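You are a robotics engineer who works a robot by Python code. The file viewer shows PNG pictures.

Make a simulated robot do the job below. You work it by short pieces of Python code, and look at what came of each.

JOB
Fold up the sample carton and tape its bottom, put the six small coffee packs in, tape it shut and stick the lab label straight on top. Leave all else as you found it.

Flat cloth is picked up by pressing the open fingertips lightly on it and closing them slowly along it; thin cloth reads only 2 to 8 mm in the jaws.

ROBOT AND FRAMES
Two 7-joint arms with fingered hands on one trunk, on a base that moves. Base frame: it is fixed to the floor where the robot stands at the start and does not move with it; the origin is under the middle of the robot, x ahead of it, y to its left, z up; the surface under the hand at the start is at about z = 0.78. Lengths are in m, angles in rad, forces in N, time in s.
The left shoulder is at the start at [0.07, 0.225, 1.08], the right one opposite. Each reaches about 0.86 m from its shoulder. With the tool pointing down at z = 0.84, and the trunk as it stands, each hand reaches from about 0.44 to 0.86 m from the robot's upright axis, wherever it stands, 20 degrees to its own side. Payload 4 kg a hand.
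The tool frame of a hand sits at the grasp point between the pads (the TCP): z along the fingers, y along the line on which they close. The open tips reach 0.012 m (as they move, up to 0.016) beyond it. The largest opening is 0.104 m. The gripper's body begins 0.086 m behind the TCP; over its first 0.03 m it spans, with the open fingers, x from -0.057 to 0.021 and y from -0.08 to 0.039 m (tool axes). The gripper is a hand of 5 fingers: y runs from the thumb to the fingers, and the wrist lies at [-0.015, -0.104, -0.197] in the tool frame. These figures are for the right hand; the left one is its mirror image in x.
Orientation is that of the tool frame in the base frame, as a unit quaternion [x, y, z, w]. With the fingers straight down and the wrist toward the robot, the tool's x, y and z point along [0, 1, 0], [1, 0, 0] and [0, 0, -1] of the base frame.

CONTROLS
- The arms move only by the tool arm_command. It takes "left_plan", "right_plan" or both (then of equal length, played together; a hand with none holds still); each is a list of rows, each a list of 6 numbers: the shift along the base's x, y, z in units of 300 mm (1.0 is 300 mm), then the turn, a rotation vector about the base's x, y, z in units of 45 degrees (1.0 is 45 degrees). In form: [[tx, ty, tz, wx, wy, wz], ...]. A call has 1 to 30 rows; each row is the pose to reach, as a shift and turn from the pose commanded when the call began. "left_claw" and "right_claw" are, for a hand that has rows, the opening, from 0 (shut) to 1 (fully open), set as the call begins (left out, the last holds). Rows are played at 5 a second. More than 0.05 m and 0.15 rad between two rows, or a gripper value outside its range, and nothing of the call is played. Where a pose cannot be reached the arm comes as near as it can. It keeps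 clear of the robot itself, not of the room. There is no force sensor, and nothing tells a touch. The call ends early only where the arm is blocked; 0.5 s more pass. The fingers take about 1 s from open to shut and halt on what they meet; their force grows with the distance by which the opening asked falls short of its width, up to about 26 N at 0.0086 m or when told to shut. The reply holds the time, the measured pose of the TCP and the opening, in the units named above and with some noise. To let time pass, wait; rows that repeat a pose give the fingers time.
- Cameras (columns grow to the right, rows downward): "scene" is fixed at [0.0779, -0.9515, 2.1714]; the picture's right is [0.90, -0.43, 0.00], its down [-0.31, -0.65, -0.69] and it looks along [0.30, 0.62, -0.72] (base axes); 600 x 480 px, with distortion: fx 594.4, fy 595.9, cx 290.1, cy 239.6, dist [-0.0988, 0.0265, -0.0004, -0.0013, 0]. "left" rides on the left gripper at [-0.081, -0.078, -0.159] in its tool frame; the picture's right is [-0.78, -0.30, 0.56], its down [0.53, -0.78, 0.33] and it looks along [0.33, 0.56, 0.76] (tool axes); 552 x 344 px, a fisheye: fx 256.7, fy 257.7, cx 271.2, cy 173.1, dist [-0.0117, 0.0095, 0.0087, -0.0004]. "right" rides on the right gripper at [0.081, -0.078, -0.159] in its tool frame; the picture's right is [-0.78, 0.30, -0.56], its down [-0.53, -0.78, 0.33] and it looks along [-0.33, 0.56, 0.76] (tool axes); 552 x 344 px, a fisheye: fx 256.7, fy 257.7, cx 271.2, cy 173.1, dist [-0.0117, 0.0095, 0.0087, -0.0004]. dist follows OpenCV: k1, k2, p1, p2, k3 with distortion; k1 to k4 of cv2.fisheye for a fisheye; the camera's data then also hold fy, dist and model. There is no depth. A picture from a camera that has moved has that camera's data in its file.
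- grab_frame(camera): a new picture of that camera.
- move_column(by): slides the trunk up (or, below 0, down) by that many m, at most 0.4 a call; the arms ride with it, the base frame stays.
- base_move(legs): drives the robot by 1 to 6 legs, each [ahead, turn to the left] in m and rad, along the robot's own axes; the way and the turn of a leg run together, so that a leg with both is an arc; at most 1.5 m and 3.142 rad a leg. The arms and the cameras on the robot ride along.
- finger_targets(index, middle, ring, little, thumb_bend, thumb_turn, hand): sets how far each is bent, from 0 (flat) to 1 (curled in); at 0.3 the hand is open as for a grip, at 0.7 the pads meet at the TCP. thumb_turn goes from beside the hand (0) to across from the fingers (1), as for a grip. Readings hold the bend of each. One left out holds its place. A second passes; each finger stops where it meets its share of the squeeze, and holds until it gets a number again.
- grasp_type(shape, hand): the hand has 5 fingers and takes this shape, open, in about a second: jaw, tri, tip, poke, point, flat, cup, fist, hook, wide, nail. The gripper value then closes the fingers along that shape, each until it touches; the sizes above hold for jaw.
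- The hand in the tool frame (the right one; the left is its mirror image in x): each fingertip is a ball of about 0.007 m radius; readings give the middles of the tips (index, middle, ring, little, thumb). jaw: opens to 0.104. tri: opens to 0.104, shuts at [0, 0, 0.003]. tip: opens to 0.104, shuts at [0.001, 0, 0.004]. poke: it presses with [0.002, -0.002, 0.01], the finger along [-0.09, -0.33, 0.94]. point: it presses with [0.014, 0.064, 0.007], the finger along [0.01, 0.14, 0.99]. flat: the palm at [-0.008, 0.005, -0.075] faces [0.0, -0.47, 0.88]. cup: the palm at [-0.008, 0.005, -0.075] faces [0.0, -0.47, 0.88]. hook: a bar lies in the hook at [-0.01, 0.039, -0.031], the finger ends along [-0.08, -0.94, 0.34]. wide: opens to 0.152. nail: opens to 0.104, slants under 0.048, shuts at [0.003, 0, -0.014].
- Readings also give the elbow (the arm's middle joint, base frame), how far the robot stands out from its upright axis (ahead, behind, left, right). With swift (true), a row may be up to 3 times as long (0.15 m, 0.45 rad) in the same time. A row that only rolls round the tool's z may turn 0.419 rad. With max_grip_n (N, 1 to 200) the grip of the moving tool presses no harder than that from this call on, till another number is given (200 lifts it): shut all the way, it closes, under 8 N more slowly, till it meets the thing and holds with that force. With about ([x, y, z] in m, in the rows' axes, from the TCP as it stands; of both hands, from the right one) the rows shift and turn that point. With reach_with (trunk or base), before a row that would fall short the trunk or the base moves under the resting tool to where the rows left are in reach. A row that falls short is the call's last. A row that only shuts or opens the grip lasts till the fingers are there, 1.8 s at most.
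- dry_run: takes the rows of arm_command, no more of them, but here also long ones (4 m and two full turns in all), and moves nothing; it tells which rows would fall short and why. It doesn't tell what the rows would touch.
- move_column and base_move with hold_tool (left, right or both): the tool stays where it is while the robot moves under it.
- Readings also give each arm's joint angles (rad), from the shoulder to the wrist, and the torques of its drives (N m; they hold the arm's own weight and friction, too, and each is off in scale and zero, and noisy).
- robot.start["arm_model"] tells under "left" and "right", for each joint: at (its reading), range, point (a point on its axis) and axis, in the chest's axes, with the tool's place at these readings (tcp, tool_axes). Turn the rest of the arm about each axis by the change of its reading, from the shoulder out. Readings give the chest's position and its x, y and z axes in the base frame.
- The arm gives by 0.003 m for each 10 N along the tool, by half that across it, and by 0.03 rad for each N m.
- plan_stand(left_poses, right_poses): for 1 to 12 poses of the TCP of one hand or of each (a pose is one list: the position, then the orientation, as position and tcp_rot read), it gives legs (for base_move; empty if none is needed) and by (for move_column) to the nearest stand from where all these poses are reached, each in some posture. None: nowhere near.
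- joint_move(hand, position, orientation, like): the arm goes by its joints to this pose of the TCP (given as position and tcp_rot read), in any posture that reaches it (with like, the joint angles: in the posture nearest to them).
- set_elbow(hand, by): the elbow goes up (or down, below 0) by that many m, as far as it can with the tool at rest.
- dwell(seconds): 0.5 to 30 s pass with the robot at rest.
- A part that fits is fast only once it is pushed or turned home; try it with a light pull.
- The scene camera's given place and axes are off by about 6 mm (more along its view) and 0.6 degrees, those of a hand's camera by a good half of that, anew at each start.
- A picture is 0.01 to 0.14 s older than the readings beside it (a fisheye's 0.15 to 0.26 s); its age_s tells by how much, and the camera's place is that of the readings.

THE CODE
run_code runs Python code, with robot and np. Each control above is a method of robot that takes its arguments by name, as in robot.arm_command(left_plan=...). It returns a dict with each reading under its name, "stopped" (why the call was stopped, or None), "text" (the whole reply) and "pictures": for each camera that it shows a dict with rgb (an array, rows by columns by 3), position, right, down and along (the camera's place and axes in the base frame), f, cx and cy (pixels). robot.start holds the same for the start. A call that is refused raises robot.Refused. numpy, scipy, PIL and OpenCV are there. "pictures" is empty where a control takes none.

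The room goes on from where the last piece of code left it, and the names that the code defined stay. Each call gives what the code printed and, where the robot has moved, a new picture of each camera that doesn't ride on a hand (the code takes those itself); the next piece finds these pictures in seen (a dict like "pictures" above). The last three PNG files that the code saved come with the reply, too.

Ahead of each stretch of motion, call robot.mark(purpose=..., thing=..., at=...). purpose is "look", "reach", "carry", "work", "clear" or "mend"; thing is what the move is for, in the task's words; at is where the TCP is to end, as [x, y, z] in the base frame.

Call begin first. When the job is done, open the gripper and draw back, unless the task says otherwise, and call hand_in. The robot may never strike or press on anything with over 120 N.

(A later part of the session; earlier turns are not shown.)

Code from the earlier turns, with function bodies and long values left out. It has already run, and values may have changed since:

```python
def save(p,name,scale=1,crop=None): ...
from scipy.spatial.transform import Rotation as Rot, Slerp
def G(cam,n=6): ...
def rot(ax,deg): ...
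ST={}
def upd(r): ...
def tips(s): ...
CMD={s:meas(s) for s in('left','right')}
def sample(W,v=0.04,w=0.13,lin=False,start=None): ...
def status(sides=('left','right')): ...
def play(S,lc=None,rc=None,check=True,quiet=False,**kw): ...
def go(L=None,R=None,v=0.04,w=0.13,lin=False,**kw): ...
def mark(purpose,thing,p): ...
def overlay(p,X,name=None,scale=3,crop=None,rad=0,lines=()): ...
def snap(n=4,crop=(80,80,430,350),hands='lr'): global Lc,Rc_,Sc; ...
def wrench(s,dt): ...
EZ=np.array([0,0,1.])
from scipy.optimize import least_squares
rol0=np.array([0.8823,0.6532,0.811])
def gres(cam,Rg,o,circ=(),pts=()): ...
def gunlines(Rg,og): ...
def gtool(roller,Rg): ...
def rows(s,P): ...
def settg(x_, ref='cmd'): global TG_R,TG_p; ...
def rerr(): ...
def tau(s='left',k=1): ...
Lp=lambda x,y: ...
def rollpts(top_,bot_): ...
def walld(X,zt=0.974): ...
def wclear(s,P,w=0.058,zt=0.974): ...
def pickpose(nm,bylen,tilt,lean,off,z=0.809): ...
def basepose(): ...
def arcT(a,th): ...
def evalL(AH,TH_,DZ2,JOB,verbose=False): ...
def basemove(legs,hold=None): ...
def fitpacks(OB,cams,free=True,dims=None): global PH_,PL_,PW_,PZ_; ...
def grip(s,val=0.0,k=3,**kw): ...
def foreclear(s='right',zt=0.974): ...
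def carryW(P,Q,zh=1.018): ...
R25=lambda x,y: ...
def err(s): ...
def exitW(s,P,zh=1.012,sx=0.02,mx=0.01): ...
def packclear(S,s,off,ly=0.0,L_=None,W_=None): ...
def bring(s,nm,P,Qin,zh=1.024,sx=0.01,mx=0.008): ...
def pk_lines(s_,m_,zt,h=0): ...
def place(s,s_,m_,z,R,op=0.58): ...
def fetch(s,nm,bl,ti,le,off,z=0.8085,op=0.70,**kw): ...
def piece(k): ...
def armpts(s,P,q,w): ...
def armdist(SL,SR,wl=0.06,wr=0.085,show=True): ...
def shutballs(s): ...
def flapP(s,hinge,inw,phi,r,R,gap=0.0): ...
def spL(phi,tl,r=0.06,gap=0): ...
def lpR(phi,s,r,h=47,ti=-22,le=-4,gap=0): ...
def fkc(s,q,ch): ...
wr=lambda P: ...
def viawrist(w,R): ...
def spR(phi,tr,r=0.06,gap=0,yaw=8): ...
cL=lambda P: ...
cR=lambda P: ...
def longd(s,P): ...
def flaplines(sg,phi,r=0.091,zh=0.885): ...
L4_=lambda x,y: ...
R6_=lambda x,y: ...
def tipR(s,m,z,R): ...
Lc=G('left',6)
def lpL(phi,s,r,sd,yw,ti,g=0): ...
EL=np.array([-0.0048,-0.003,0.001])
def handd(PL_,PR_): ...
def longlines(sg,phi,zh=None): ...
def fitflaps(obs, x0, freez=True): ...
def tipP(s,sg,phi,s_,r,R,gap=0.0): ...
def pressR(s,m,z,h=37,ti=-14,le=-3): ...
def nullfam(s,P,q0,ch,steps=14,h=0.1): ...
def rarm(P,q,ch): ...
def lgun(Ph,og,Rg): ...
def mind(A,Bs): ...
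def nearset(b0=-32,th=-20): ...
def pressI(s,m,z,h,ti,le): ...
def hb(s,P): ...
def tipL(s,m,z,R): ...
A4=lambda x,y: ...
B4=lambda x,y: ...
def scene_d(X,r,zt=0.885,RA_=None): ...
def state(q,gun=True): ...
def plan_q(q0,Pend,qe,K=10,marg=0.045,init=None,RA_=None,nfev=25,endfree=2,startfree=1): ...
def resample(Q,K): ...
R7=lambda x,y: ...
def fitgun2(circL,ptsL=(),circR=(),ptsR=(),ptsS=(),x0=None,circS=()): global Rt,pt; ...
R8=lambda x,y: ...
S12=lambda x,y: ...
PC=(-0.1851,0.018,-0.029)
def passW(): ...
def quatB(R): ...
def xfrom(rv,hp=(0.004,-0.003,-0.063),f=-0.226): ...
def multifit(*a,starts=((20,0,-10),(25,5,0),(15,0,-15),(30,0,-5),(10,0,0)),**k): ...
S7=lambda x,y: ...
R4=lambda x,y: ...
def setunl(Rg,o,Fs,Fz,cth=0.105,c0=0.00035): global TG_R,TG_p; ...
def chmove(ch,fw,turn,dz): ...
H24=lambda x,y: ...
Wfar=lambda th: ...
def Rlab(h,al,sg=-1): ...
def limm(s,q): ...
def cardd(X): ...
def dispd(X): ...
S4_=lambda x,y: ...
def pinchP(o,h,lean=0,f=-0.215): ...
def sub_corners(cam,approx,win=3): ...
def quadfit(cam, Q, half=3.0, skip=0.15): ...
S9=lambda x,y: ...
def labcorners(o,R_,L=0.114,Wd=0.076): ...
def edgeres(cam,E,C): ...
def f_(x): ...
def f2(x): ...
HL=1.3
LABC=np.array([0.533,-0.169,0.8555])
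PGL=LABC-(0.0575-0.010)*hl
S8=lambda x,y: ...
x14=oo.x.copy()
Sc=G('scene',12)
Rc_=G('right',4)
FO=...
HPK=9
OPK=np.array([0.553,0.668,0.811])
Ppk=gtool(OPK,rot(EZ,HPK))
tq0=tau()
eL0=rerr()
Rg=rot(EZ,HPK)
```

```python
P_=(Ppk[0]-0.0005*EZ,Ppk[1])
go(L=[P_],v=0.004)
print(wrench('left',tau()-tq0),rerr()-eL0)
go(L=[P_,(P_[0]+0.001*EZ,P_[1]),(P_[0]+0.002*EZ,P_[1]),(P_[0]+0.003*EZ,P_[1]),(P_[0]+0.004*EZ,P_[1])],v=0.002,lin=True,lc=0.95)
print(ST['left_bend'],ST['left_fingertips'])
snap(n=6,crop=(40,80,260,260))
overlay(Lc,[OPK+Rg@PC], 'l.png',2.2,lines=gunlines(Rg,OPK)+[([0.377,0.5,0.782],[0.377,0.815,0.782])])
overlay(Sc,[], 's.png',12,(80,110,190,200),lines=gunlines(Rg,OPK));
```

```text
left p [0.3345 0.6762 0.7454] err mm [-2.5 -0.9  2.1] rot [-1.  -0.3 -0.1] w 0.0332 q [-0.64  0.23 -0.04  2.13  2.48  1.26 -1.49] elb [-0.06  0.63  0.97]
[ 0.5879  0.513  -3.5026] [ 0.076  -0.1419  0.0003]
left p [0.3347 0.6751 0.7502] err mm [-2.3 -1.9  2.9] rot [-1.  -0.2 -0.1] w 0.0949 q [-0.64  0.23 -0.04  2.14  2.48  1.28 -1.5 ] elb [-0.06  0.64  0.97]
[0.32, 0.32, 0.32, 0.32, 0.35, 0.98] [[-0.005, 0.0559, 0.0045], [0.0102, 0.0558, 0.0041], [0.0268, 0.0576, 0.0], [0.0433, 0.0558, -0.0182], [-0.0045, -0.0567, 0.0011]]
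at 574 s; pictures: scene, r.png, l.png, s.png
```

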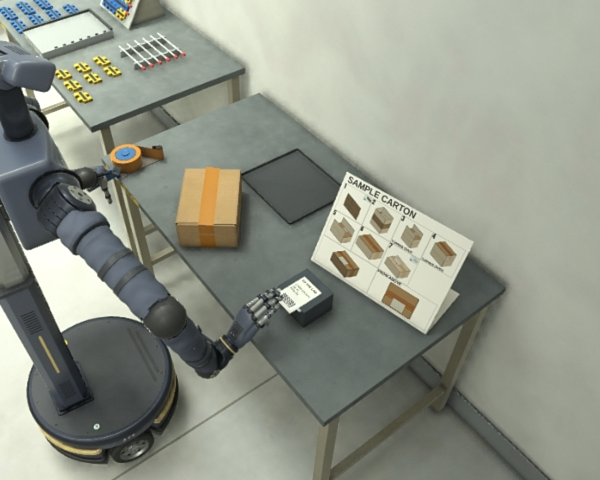

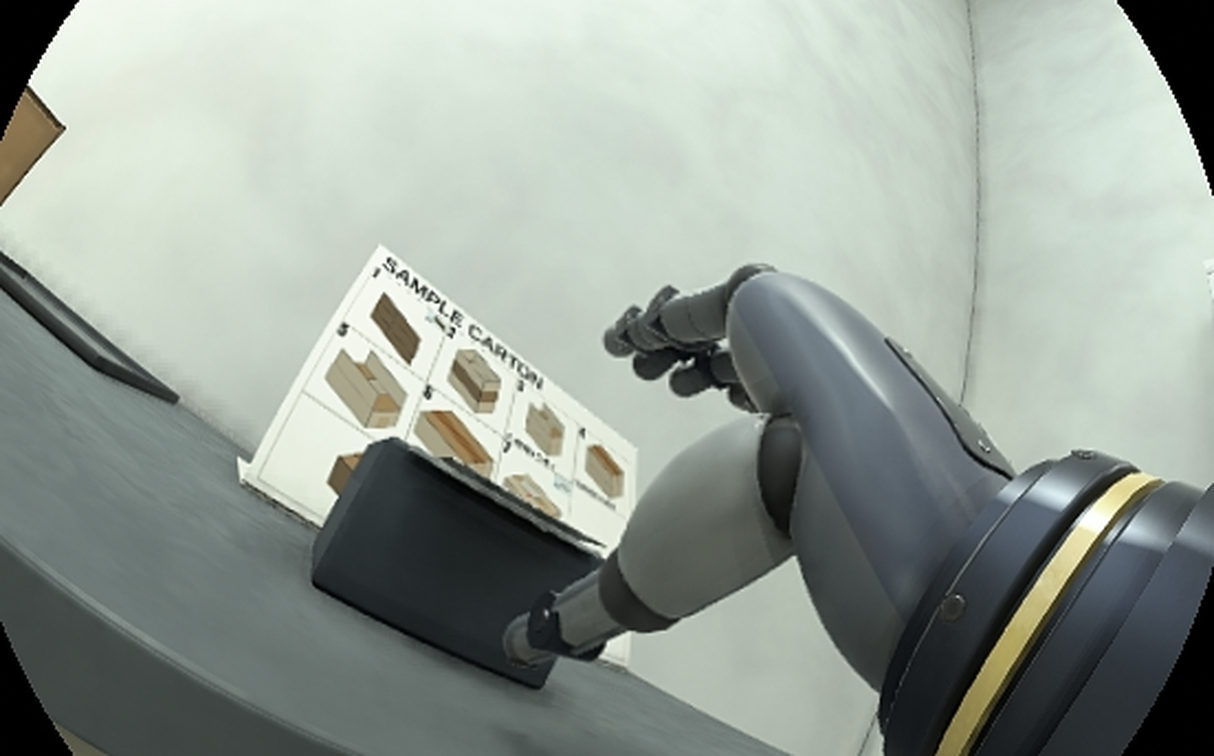

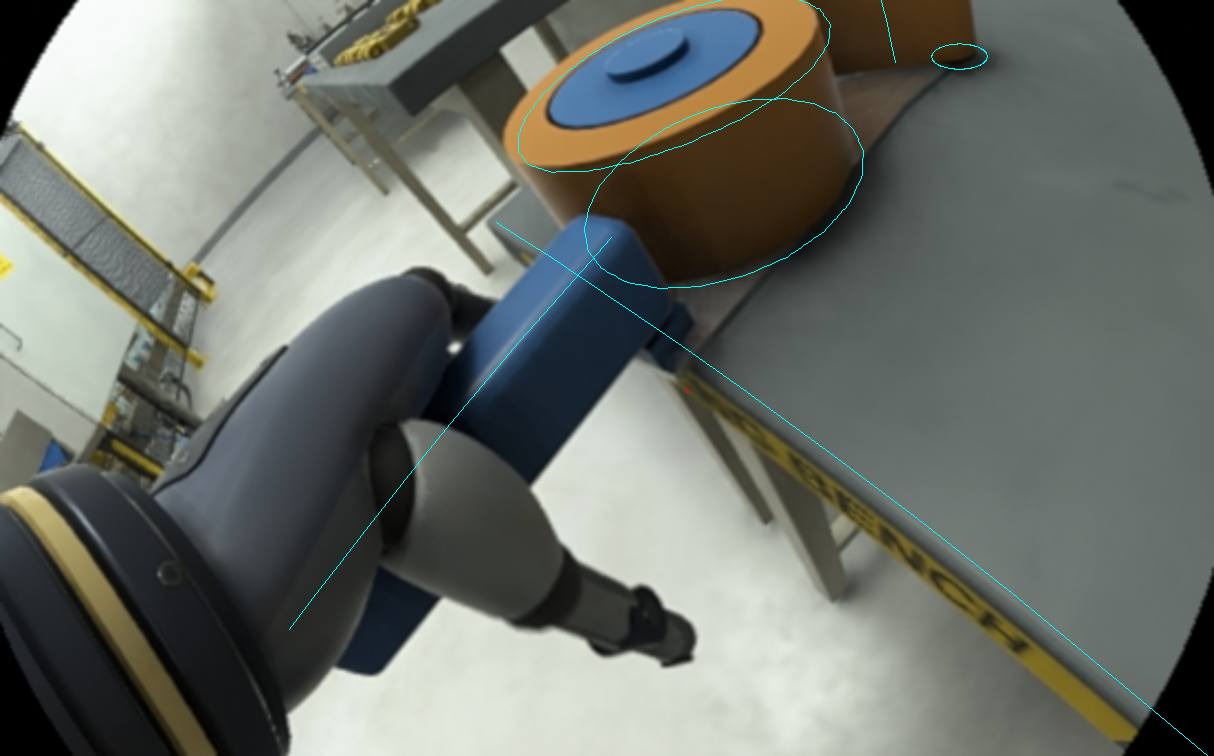

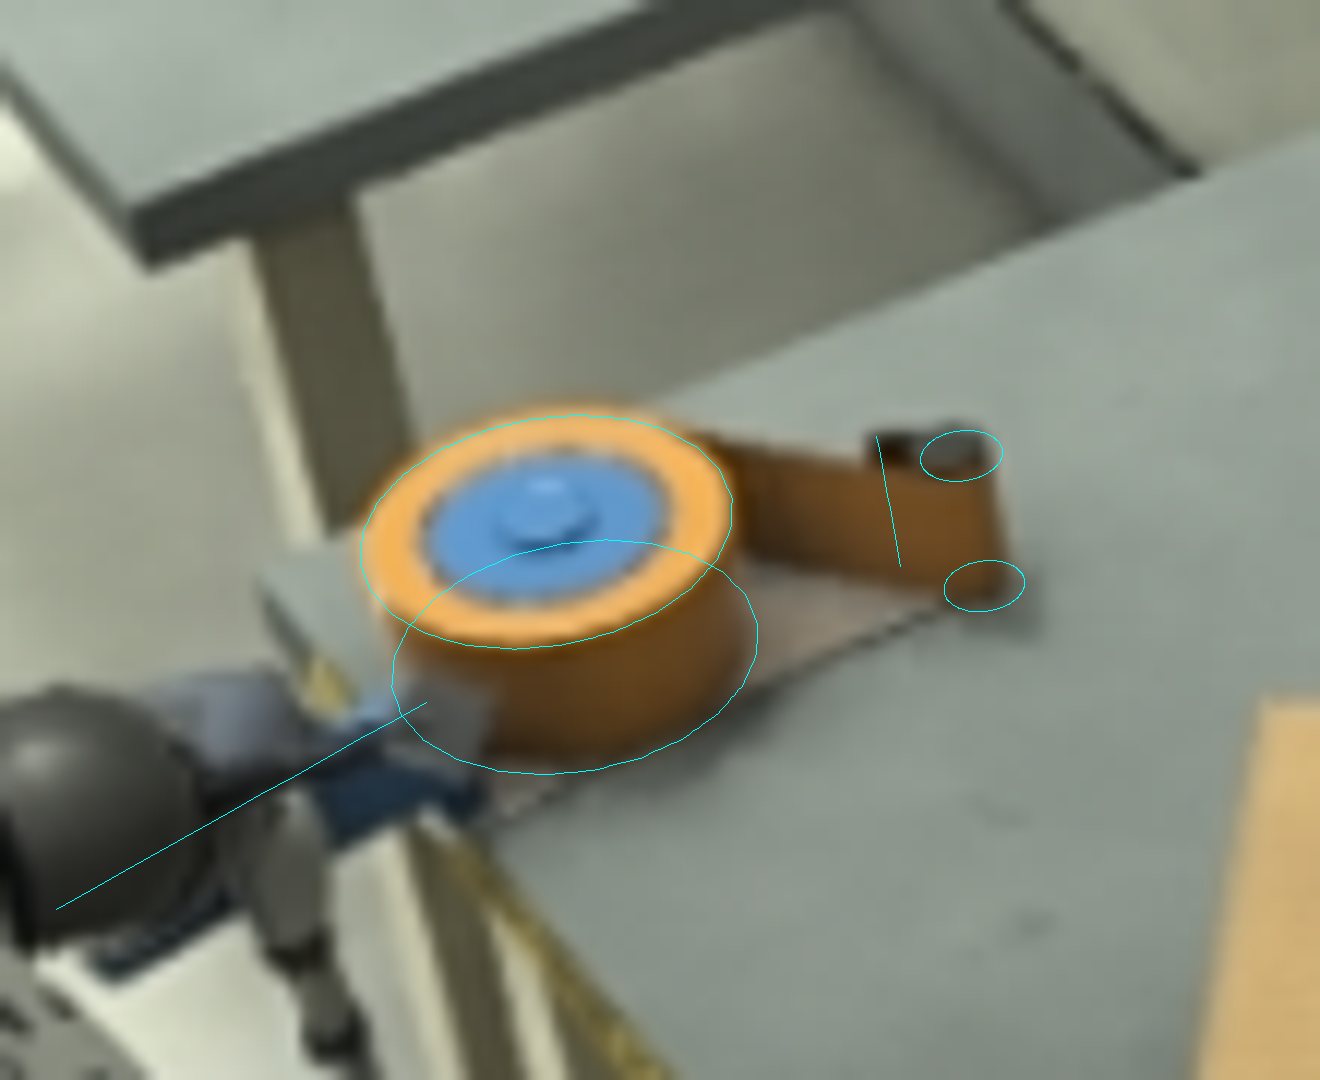

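```python
cL_=rollpts([(503,140),(524,164),(600,160),(690,126),(765,78),(818,20),(548,78),(605,32),(660,5)],[(695,279),(762,261),(820,219),(857,165)])
def f0(x): return gres(Lc,rot(EZ,x[2]),np.array([x[0],x[1],x[3]]),cL_,[(PC,Lp(676,381),1)])
o_=least_squares(f0,[0.553,0.668,9,0.811],x_scale=[.001,.001,1,.001]);print(o_.x.round(4),(o_.fun.std()*1000).round(2));xk=o_.x
Rc_=G('right',12);im=Rc_['rgb'].astype(float);Rb_=dict(Rc_);Rb_['rgb']=np.clip((im/255)**0.6*255*1.15,0,255).astype(np.uint8)
C=labcorners(LABC,rot(EZ,HL),0.115,0.077);overlay(Rb_,C,'r.png',10,(165,185,295,275));print(Rc_['position'])
```

```text
[0.551  0.6692 9.1751 0.8153] 0.8
[ 0.2615 -0.094   0.8276]
at 576 s; pictures: r.png
```

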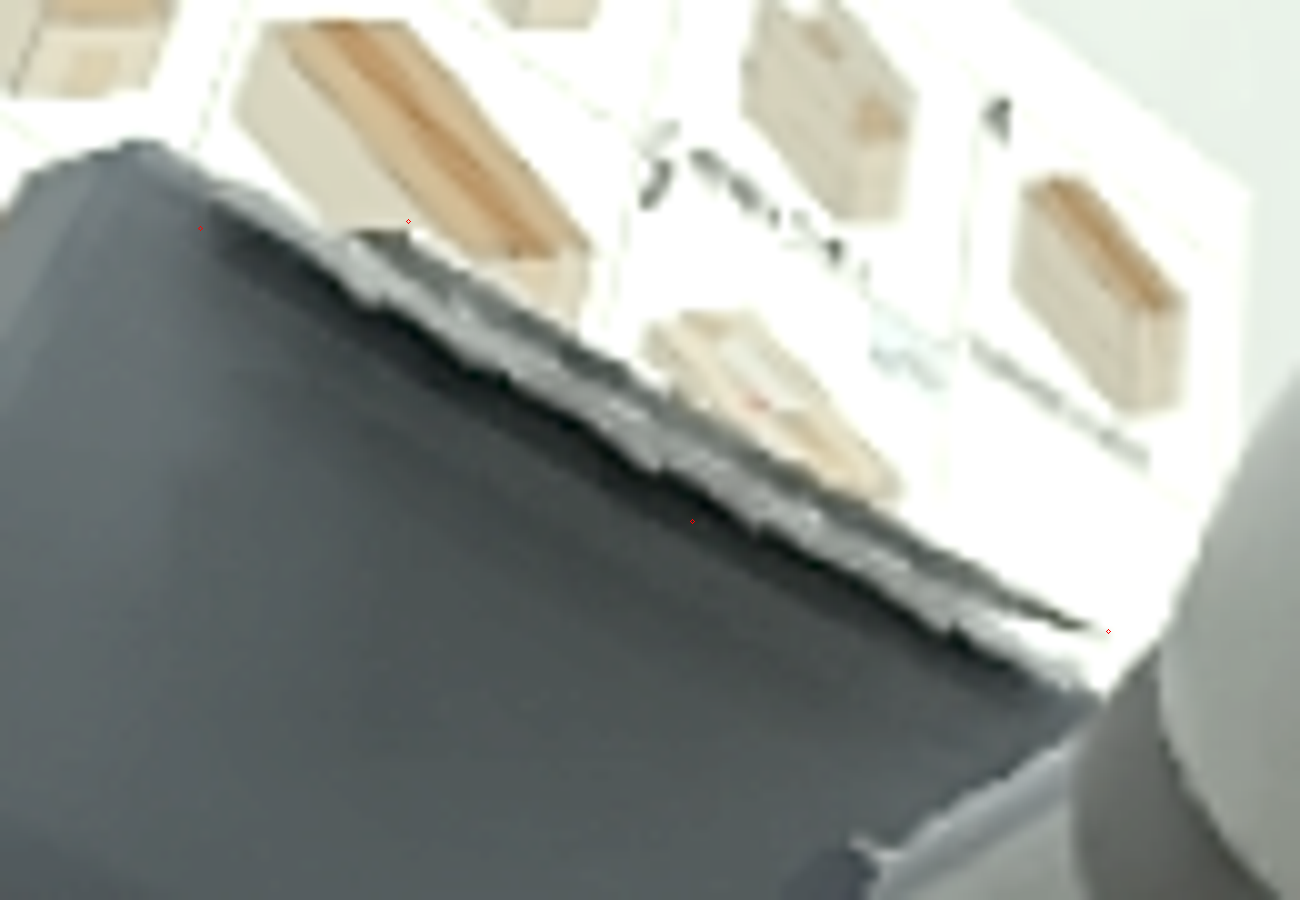

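```python
OPK=np.array([xk[0],xk[1],0.811]);HPK=xk[2];eL=np.array([-0.003,-0.002,0.002]);eR=err('right')
Pp=pinchP(OPK,HPK,12,-0.212);Ppc=(Pp[0]-eL+0.001*EZ,Pp[1])
p_,R_=CMD['left'];Rm=Slerp([0,1],Rot.from_matrix([R_,Ppc[1]]))(0.35).as_matrix()
WL=[(p_*0.6+Ppc[0]*0.4+0.004*EZ,Rm),Ppc]
PGc=(PGL-eR,Rlab(HL,13,1));pr_=CMD['right'][0]
WR=[(np.r_[(pr_*0.6+PGc[0]*0.4)[:2],PGc[0][2]+0.003],PGc[1]),PGc]
S=sample({'left':WL,'right':WR},0.012,0.075)
hb_=[(P[0]+eL+np.array([[-0.005,0.056,0.004],[0.01,0.056,0.004],[0.027,0.057,0],[0.043,0.056,-0.018],[-0.004,-0.057,0.001]])@P[1].T) for P in S['left']]
print([round(float((np.linalg.norm(np.maximum(np.c_[0.377-X[:,0],X[:,2]-0.782],0),axis=1)-0.008).min()),3) for X in hb_])
mark('reach','tape gun handle (left), lab label (right)',Pp[0])
play(S,rc=0.36)
print(tips('left').round(3),tips('right').round(4))
snap(n=6,crop=(230,260,350,340))
Rg=rot(EZ,HPK);overlay(Lc,[], 'l.png',2.2,lines=gunlines(Rg,OPK));overlay(Rc_,C,'r.png',5,(130,150,370,320));
```

```text
[0.012, 0.015, 0.019, 0.023, 0.028, 0.031, 0.031, 0.032]
left p [0.3351 0.6665 0.8112] err mm [-4.7 -1.6  1.2] rot [-0.7 -0.8  0.2] w 0.0979 q [-0.42  0.11  0.04  2.29  2.57  1.81 -1.38] elb [-0.    0.59  0.93]
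right p [ 0.4844 -0.1693  0.8558] err mm [-6.7  6.6  5.8] rot [-0.8 -0.1 -0.2] w 0.0387 q [ 0.71  1.02 -1.98  1.13  1.67  1.65 -0.05] elb [ 0.16 -0.18  1.09]
[[0.332 0.723 0.807]
 [0.317 0.72  0.804]
 [0.3   0.719 0.804]
 [0.28  0.714 0.819]
 [0.345 0.61  0.81 ]] [[ 0.4943 -0.1625  0.8796]
 [ 0.4945 -0.1798  0.8804]
 [ 0.4907 -0.196   0.8817]
 [ 0.4793 -0.2121  0.8862]
 [ 0.482  -0.1696  0.83  ]]
at 578 s; pictures: scene, s.png, l.png, r.png
```

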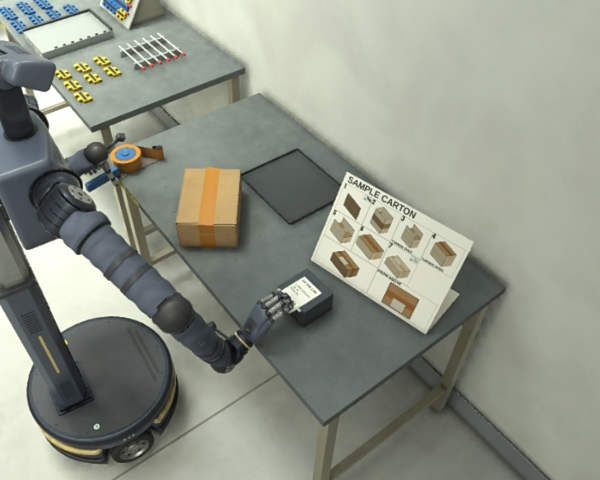

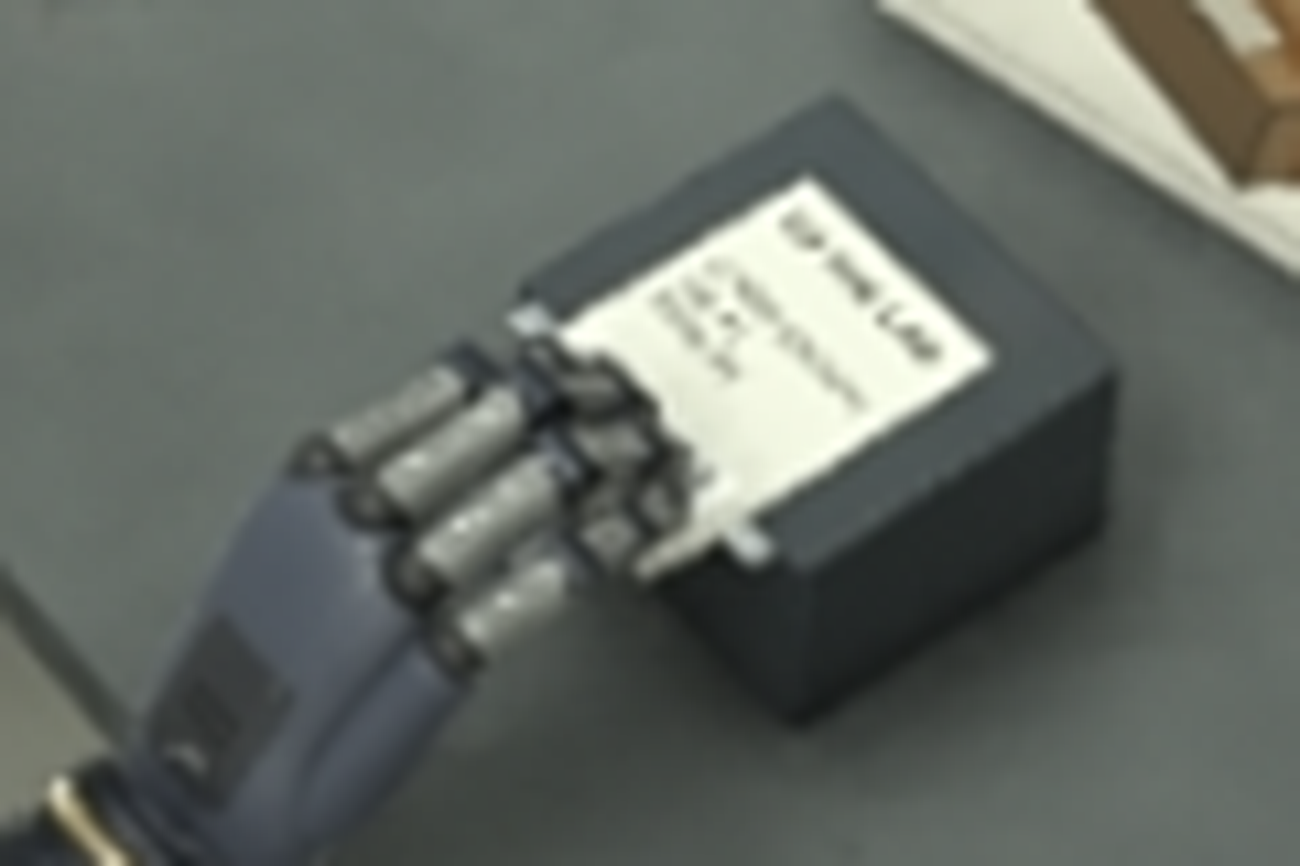

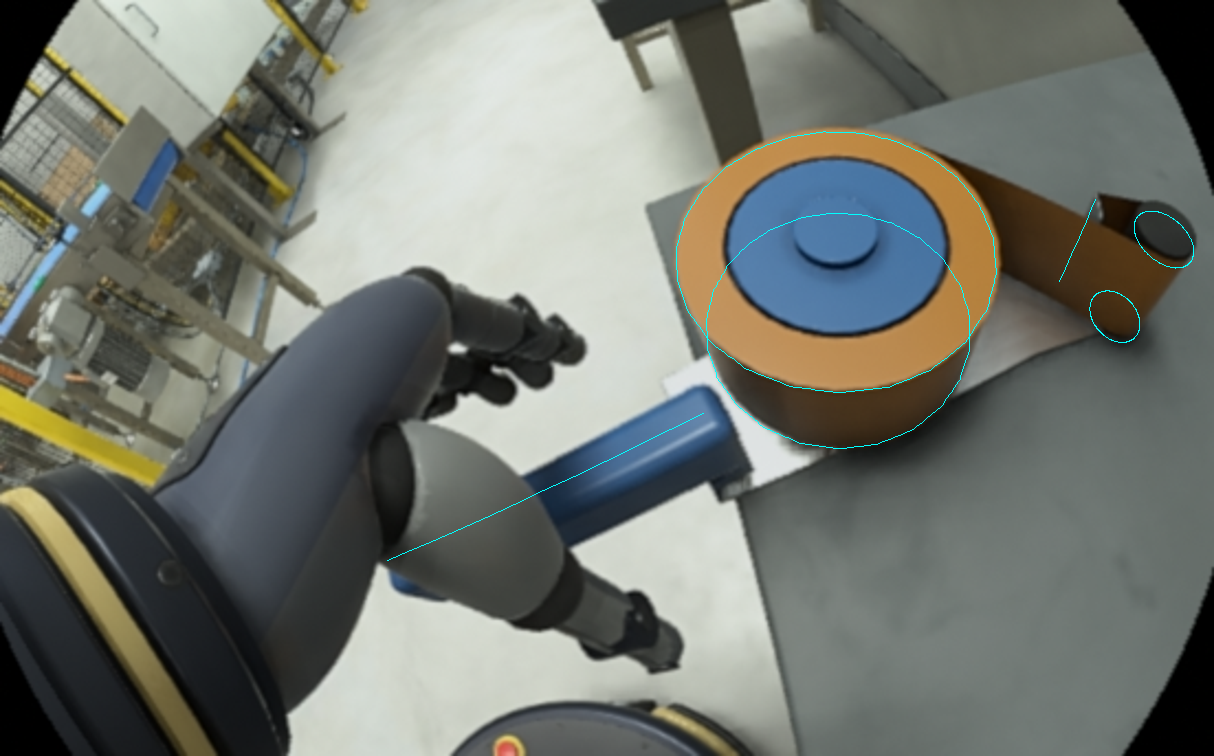

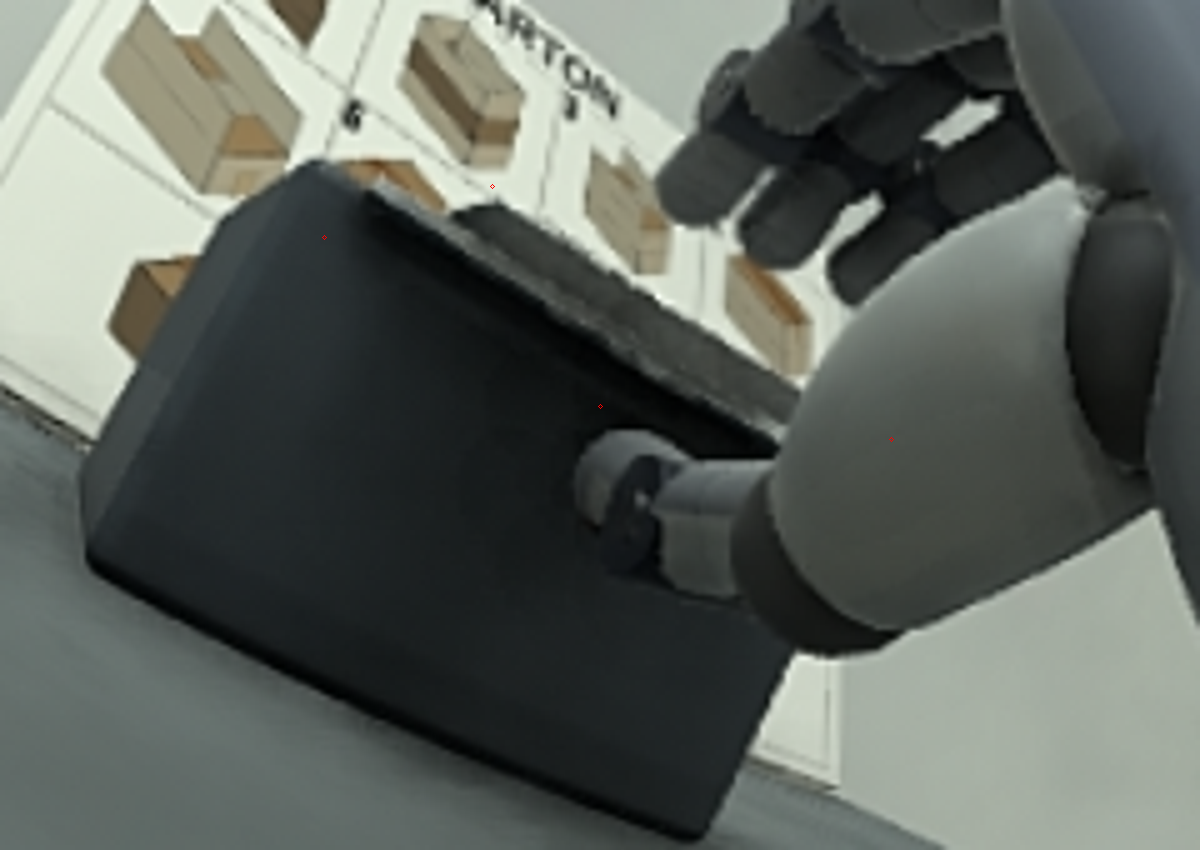

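```python
pR,RR=CMD['right']
go(L=[CMD['left']]*1,R=[(pR-0.0015*EZ,RR)],lc=0.0,rc=0.0,max_grip_n=12)
print(ST['left_bend'],ST['left_fingertips']);print(ST['right_bend'],ST['right_fingertips'])
snap(n=6,crop=(230,260,350,340))
overlay(Lc,[], 'l.png',2.2,lines=gunlines(Rg,OPK));overlay(Rc_,C,'r.png',5,(130,150,370,320));
```

```text
left p [0.3351 0.6665 0.811 ] err mm [-4.7 -1.6  1. ] rot [-0.6 -0.8  0.2] w 0.0856 q [-0.42  0.11  0.04  2.29  2.57  1.81 -1.39] elb [-0.    0.59  0.93]
right p [ 0.4854 -0.1698  0.8554] err mm [-5.6  6.1  6.9] rot [-0.7 -0.1 -0. ] w 0.0291 q [ 0.7   1.02 -1.98  1.13  1.67  1.65 -0.04] elb [ 0.16 -0.18  1.09]
[0.37, 0.37, 0.39, 0.37, 0.38, 0.98] [[-0.0065, 0.049, 0.0043], [0.0112, 0.0504, 0.0044], [0.0269, 0.0475, -0.0005], [0.0422, 0.0515, -0.0165], [-0.0001, -0.0501, 0.0028]]
[0.6, 0.61, 0.61, 0.6, 0.59, 1.0] [[0.006, 0.0204, 0.0042], [-0.0109, 0.02, 0.0041], [-0.0272, 0.0202, -0.0003], [-0.0431, 0.0218, -0.0119], [-0.0004, -0.0215, 0.0029]]
at 579 s; pictures: scene, s.png, l.png, r.png
```

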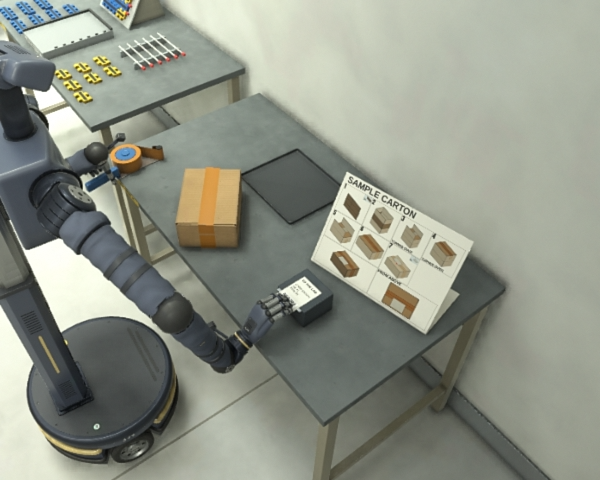

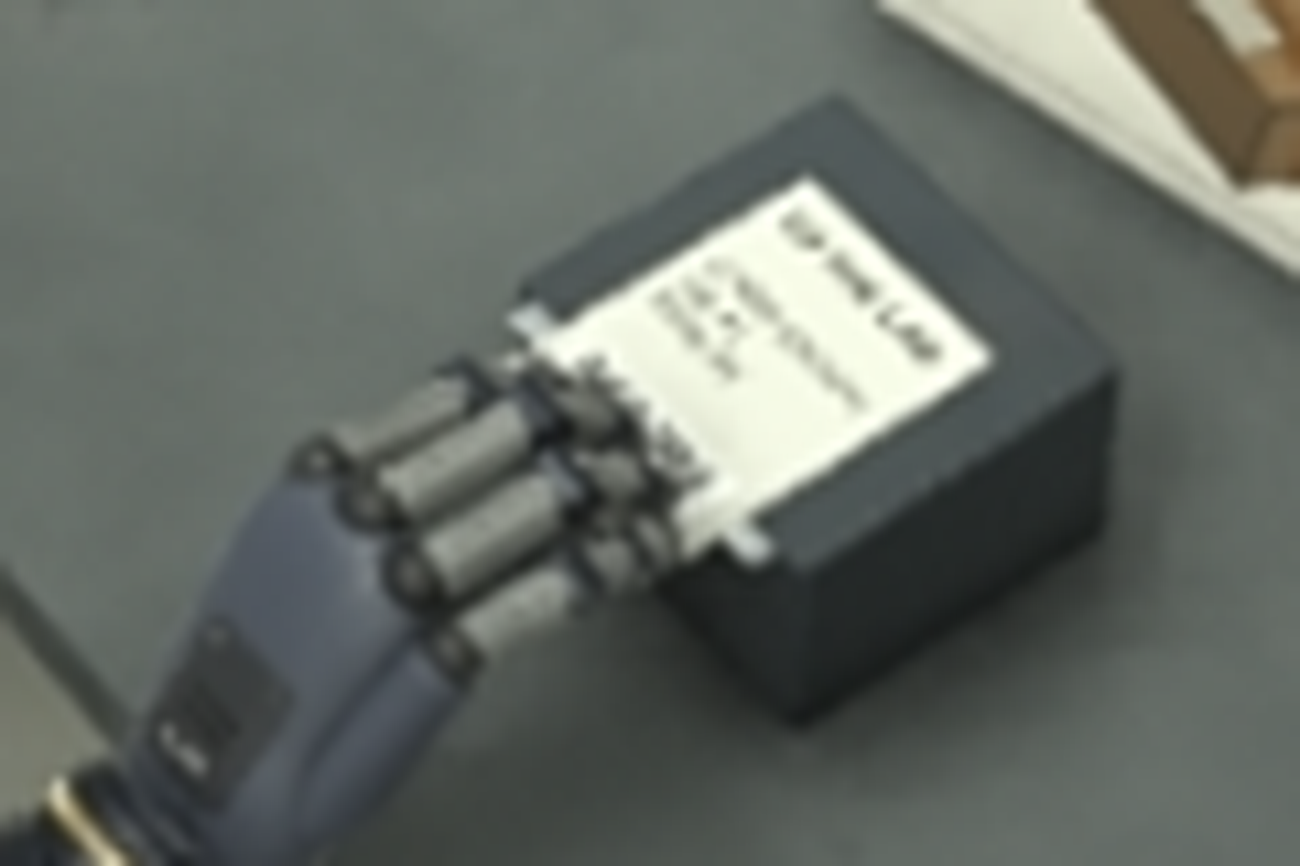

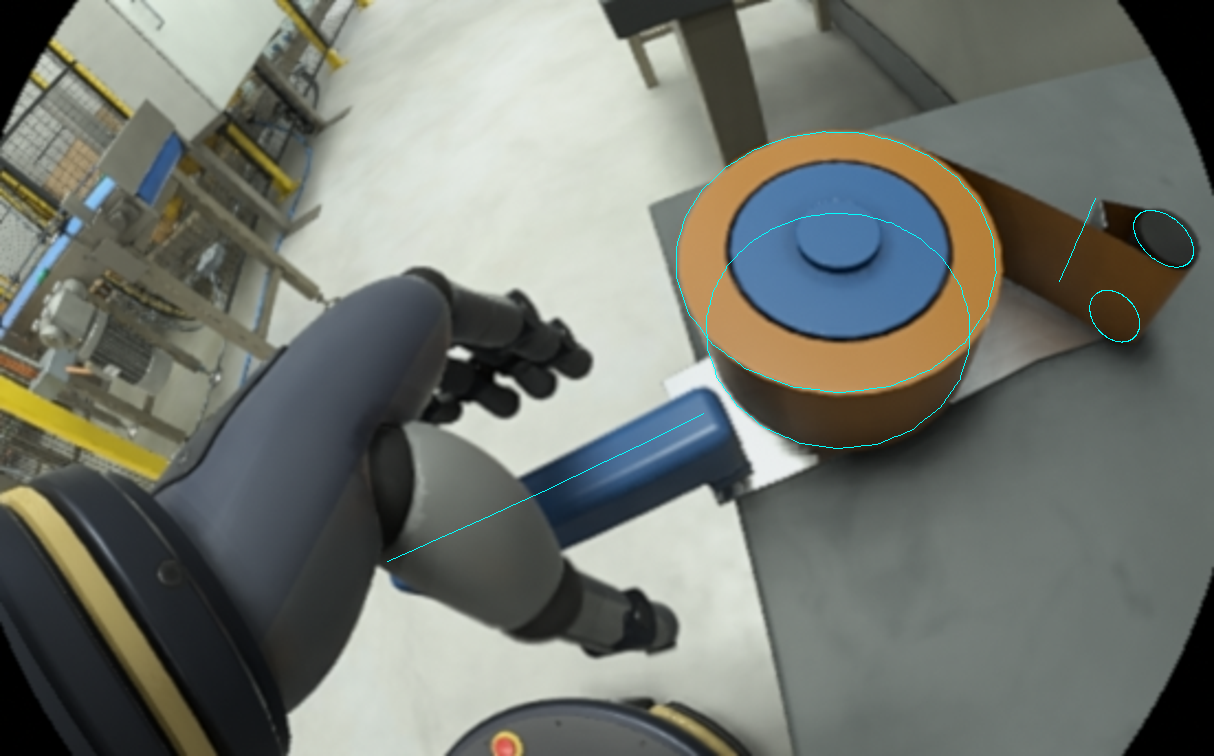

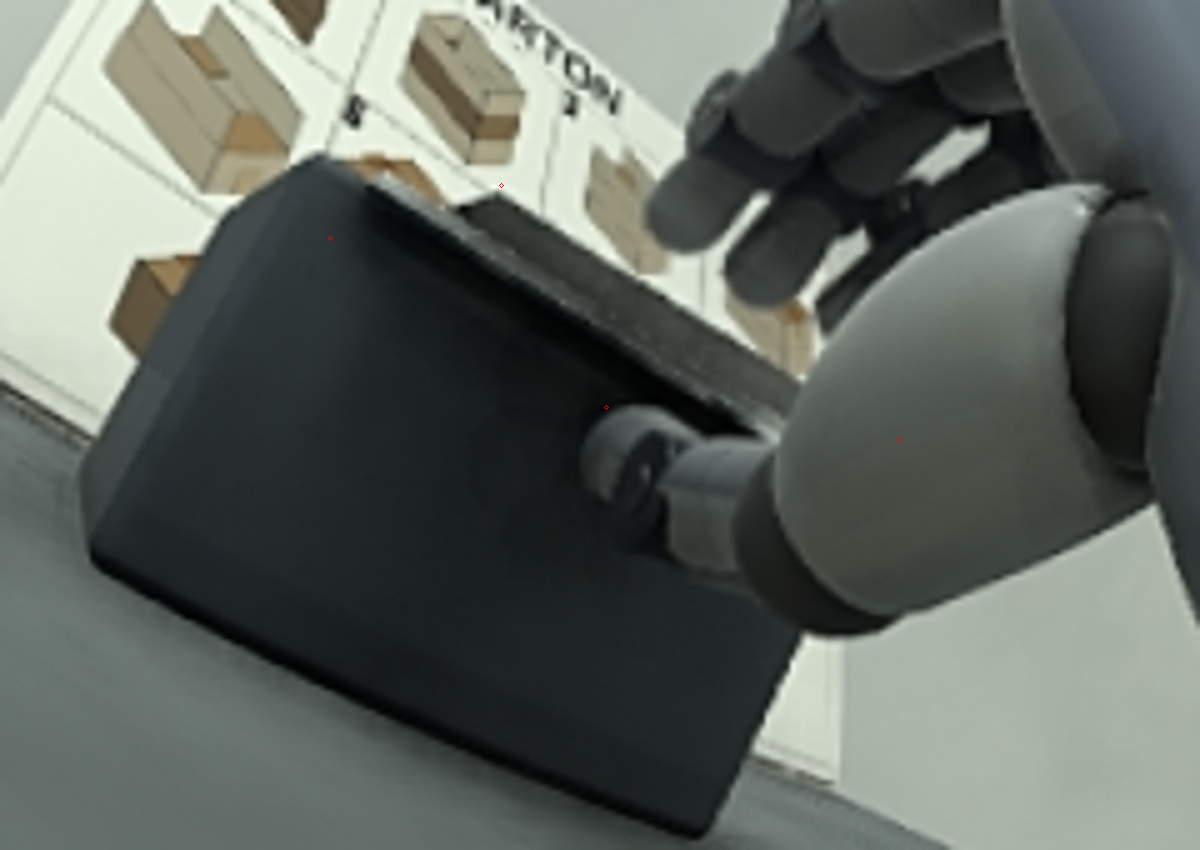

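```python
import inspect
print(ST['left_bend'],ST['right_bend'])
r=upd(robot.arm_command(left_plan=[[0]*6]*4,right_plan=[[0]*6]*4,left_claw=0,right_claw=0))
print(r['text'])
status()
print(tips('left').round(4));print(tips('right').round(4))
snap(4,crop=(80,80,520,420))
```

```text
[0.37, 0.37, 0.39, 0.37, 0.38, 0.98] [0.6, 0.61, 0.61, 0.6, 0.59, 1.0]
time: 582.1
left_position: [0.1969, 0.7205, 0.8112]
left_tcp_rot: [-0.18, 0.978, 0.015, 0.109]
left_grip_width: 0.0181
left_shape: jaw
left_bend: [0.66, 0.67, 0.67, 0.32, 0.6, 1.0]
left_fingertips: [[-0.0064, 0.0118, 0.0043], [0.0108, 0.0116, 0.0028], [0.0272, 0.0107, 0.0002], [0.0424, 0.057, -0.019], [-0.0002, -0.0202, 0.0035]]
left_joint angles: [-0.422, 0.112, 0.033, 2.29, 2.573, 1.81, -1.386]
left_joint torques: [0.36, 2.7, 1.29, 6.68, -1.02, 0.02, 0.18]
left_elbow: [-0.1221, 0.5808, 0.9326]
right_position: [0.5094, -0.0696, 0.8559]
right_tcp_rot: [0.485, 0.613, 0.484, 0.395]
right_grip_width: 0.0
right_shape: jaw
right_bend: [0.69, 0.7, 0.71, 0.71, 0.71, 1.0]
right_fingertips: [[0.0063, 0.0063, 0.0051], [-0.0108, 0.0061, 0.0029], [-0.0284, 0.0051, -0.0005], [-0.0422, 0.0027, -0.0125], [0.0001, -0.0054, 0.0022]]
right_joint angles: [0.705, 1.019, -1.979, 1.126, 1.672, 1.649, -0.045]
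right_joint torques: [7.99, 9.35, 2.64, -1.43, 0.17, 0.48, 0.11]
right_elbow: [0.1959, -0.1452, 1.0877]
left joints allow a turn about the tool's z of: [1.92, -0.524]
right joints allow a turn about the tool's z of: [2.094, -6.109]
trunk travel left (down, up): [-0.733, 0.207]
robot x, y, heading: [-0.0493, 0.3266, 0.116]
stands out: [0.521, 0.27, 0.417, 0.567]
chest position: [-0.0449, 0.3265, 1.238]
chest axes: [[0.9934, 0.1149, 0.0001], [-0.1149, 0.9934, -0.0001], [-0.0001, 0.0001, 1.0]]
left p [0.3366 0.6668 0.8112] err mm [-3.2 -1.3  1.2] rot [-0.5 -0.7  0.1] w 0.0181 q [-0.42  0.11  0.03  2.29  2.57  1.81 -1.39] elb [-0.    0.59  0.93]
right p [ 0.4853 -0.1698  0.8559] err mm [-5.7  6.1  7.4] rot [-0.8 -0.3 -0.2] w 0.0 q [ 0.7   1.02 -1.98  1.13  1.67  1.65 -0.04] elb [ 0.16 -0.18  1.09]
[[0.3418 0.6796 0.8083]
 [0.3249 0.6766 0.806 ]
 [0.3087 0.673  0.805 ]
 [0.2824 0.7158 0.8199]
 [0.3408 0.647  0.808 ]]
[[ 0.4915 -0.1633  0.8608]
 [ 0.4897 -0.1804  0.8614]
 [ 0.4865 -0.1981  0.8614]
 [ 0.4745 -0.2121  0.8619]
 [ 0.4863 -0.1697  0.8501]]
at 582 s; pictures: scene, l.png, r.png, s.png
```

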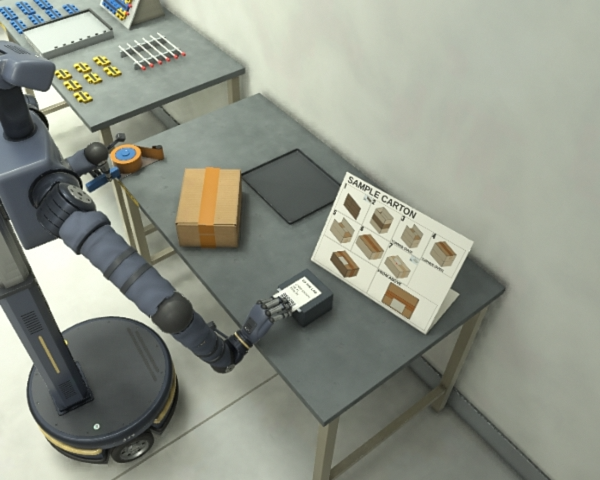

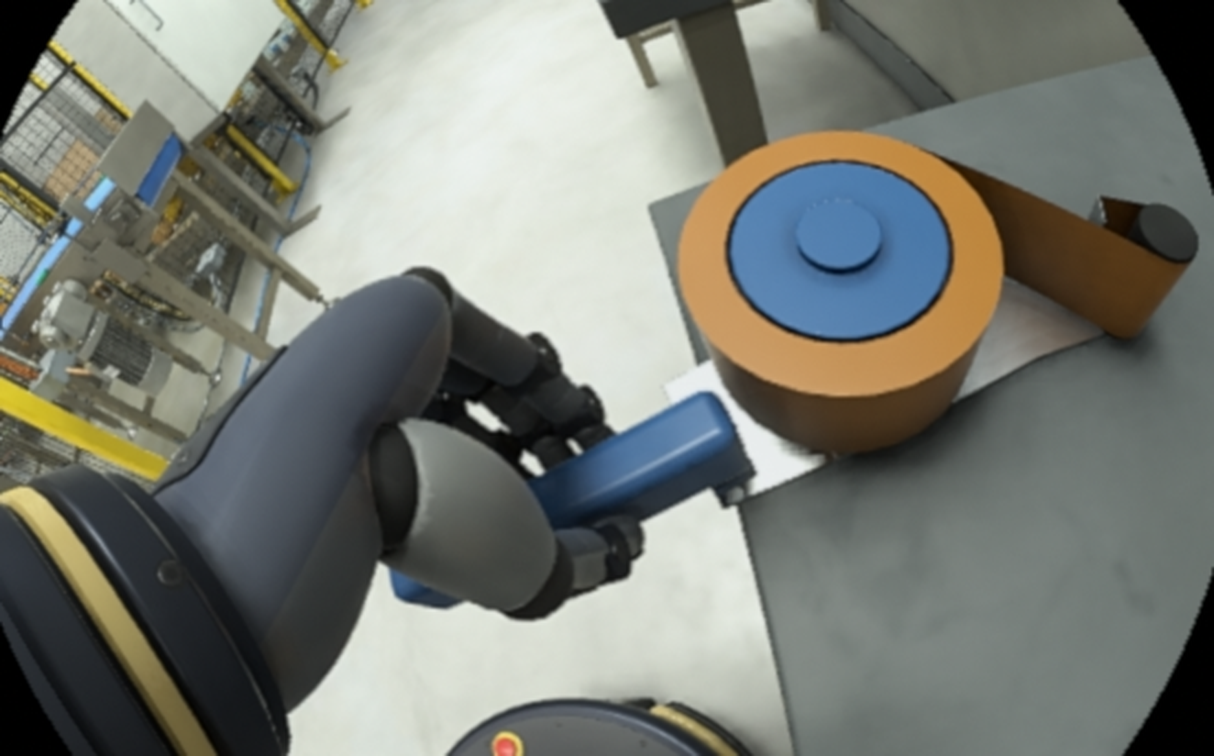

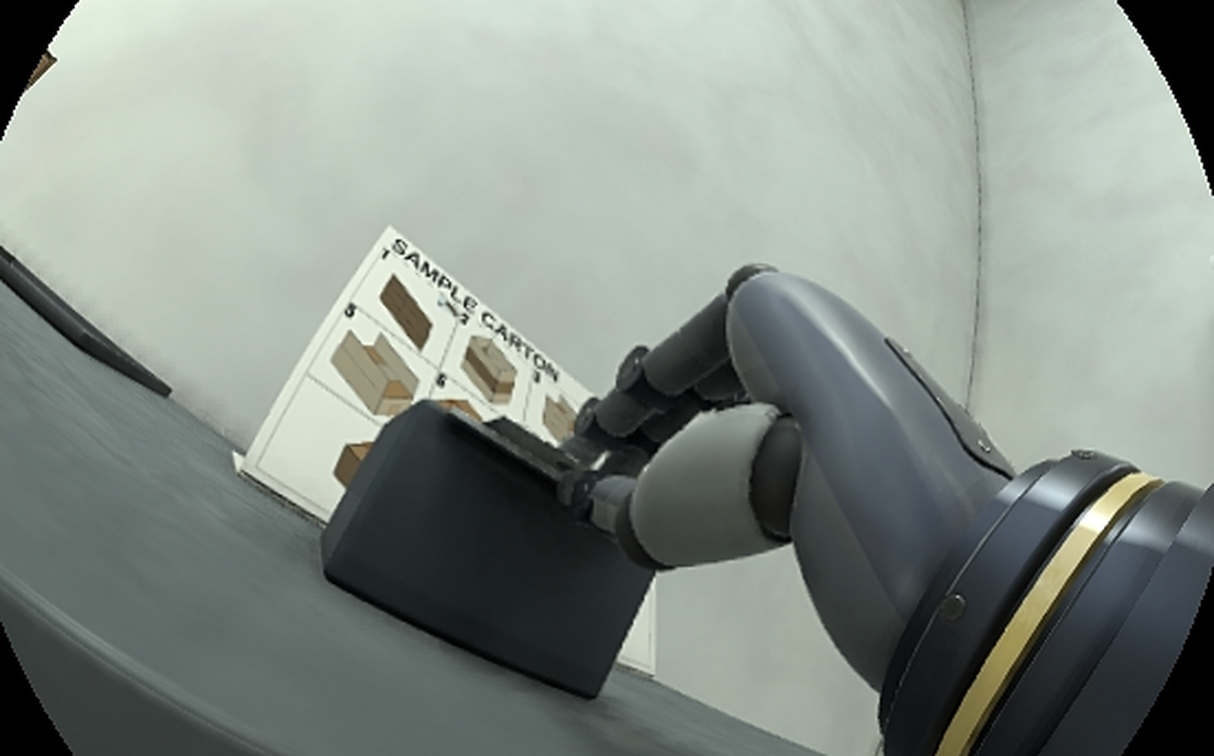

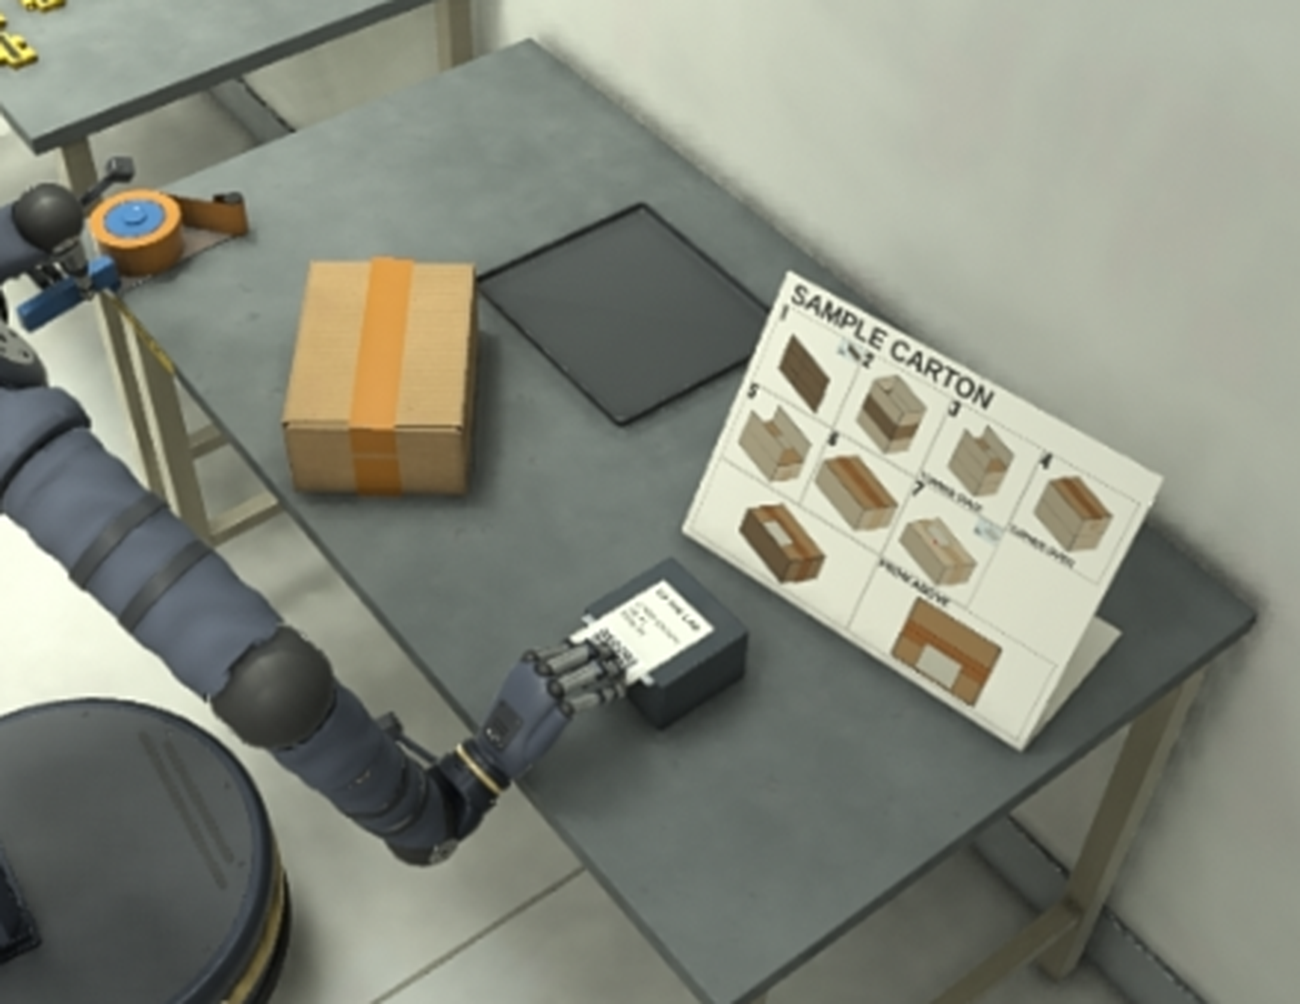

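```python
Sc=G('scene',8)
save(Sc,'s.png',10,(255,255,355,335))
Rc_=G('right',6);save(Rc_,'r.png',6,(170,150,340,270))
```

```text
at 582 s; pictures: s.png, r.png
```

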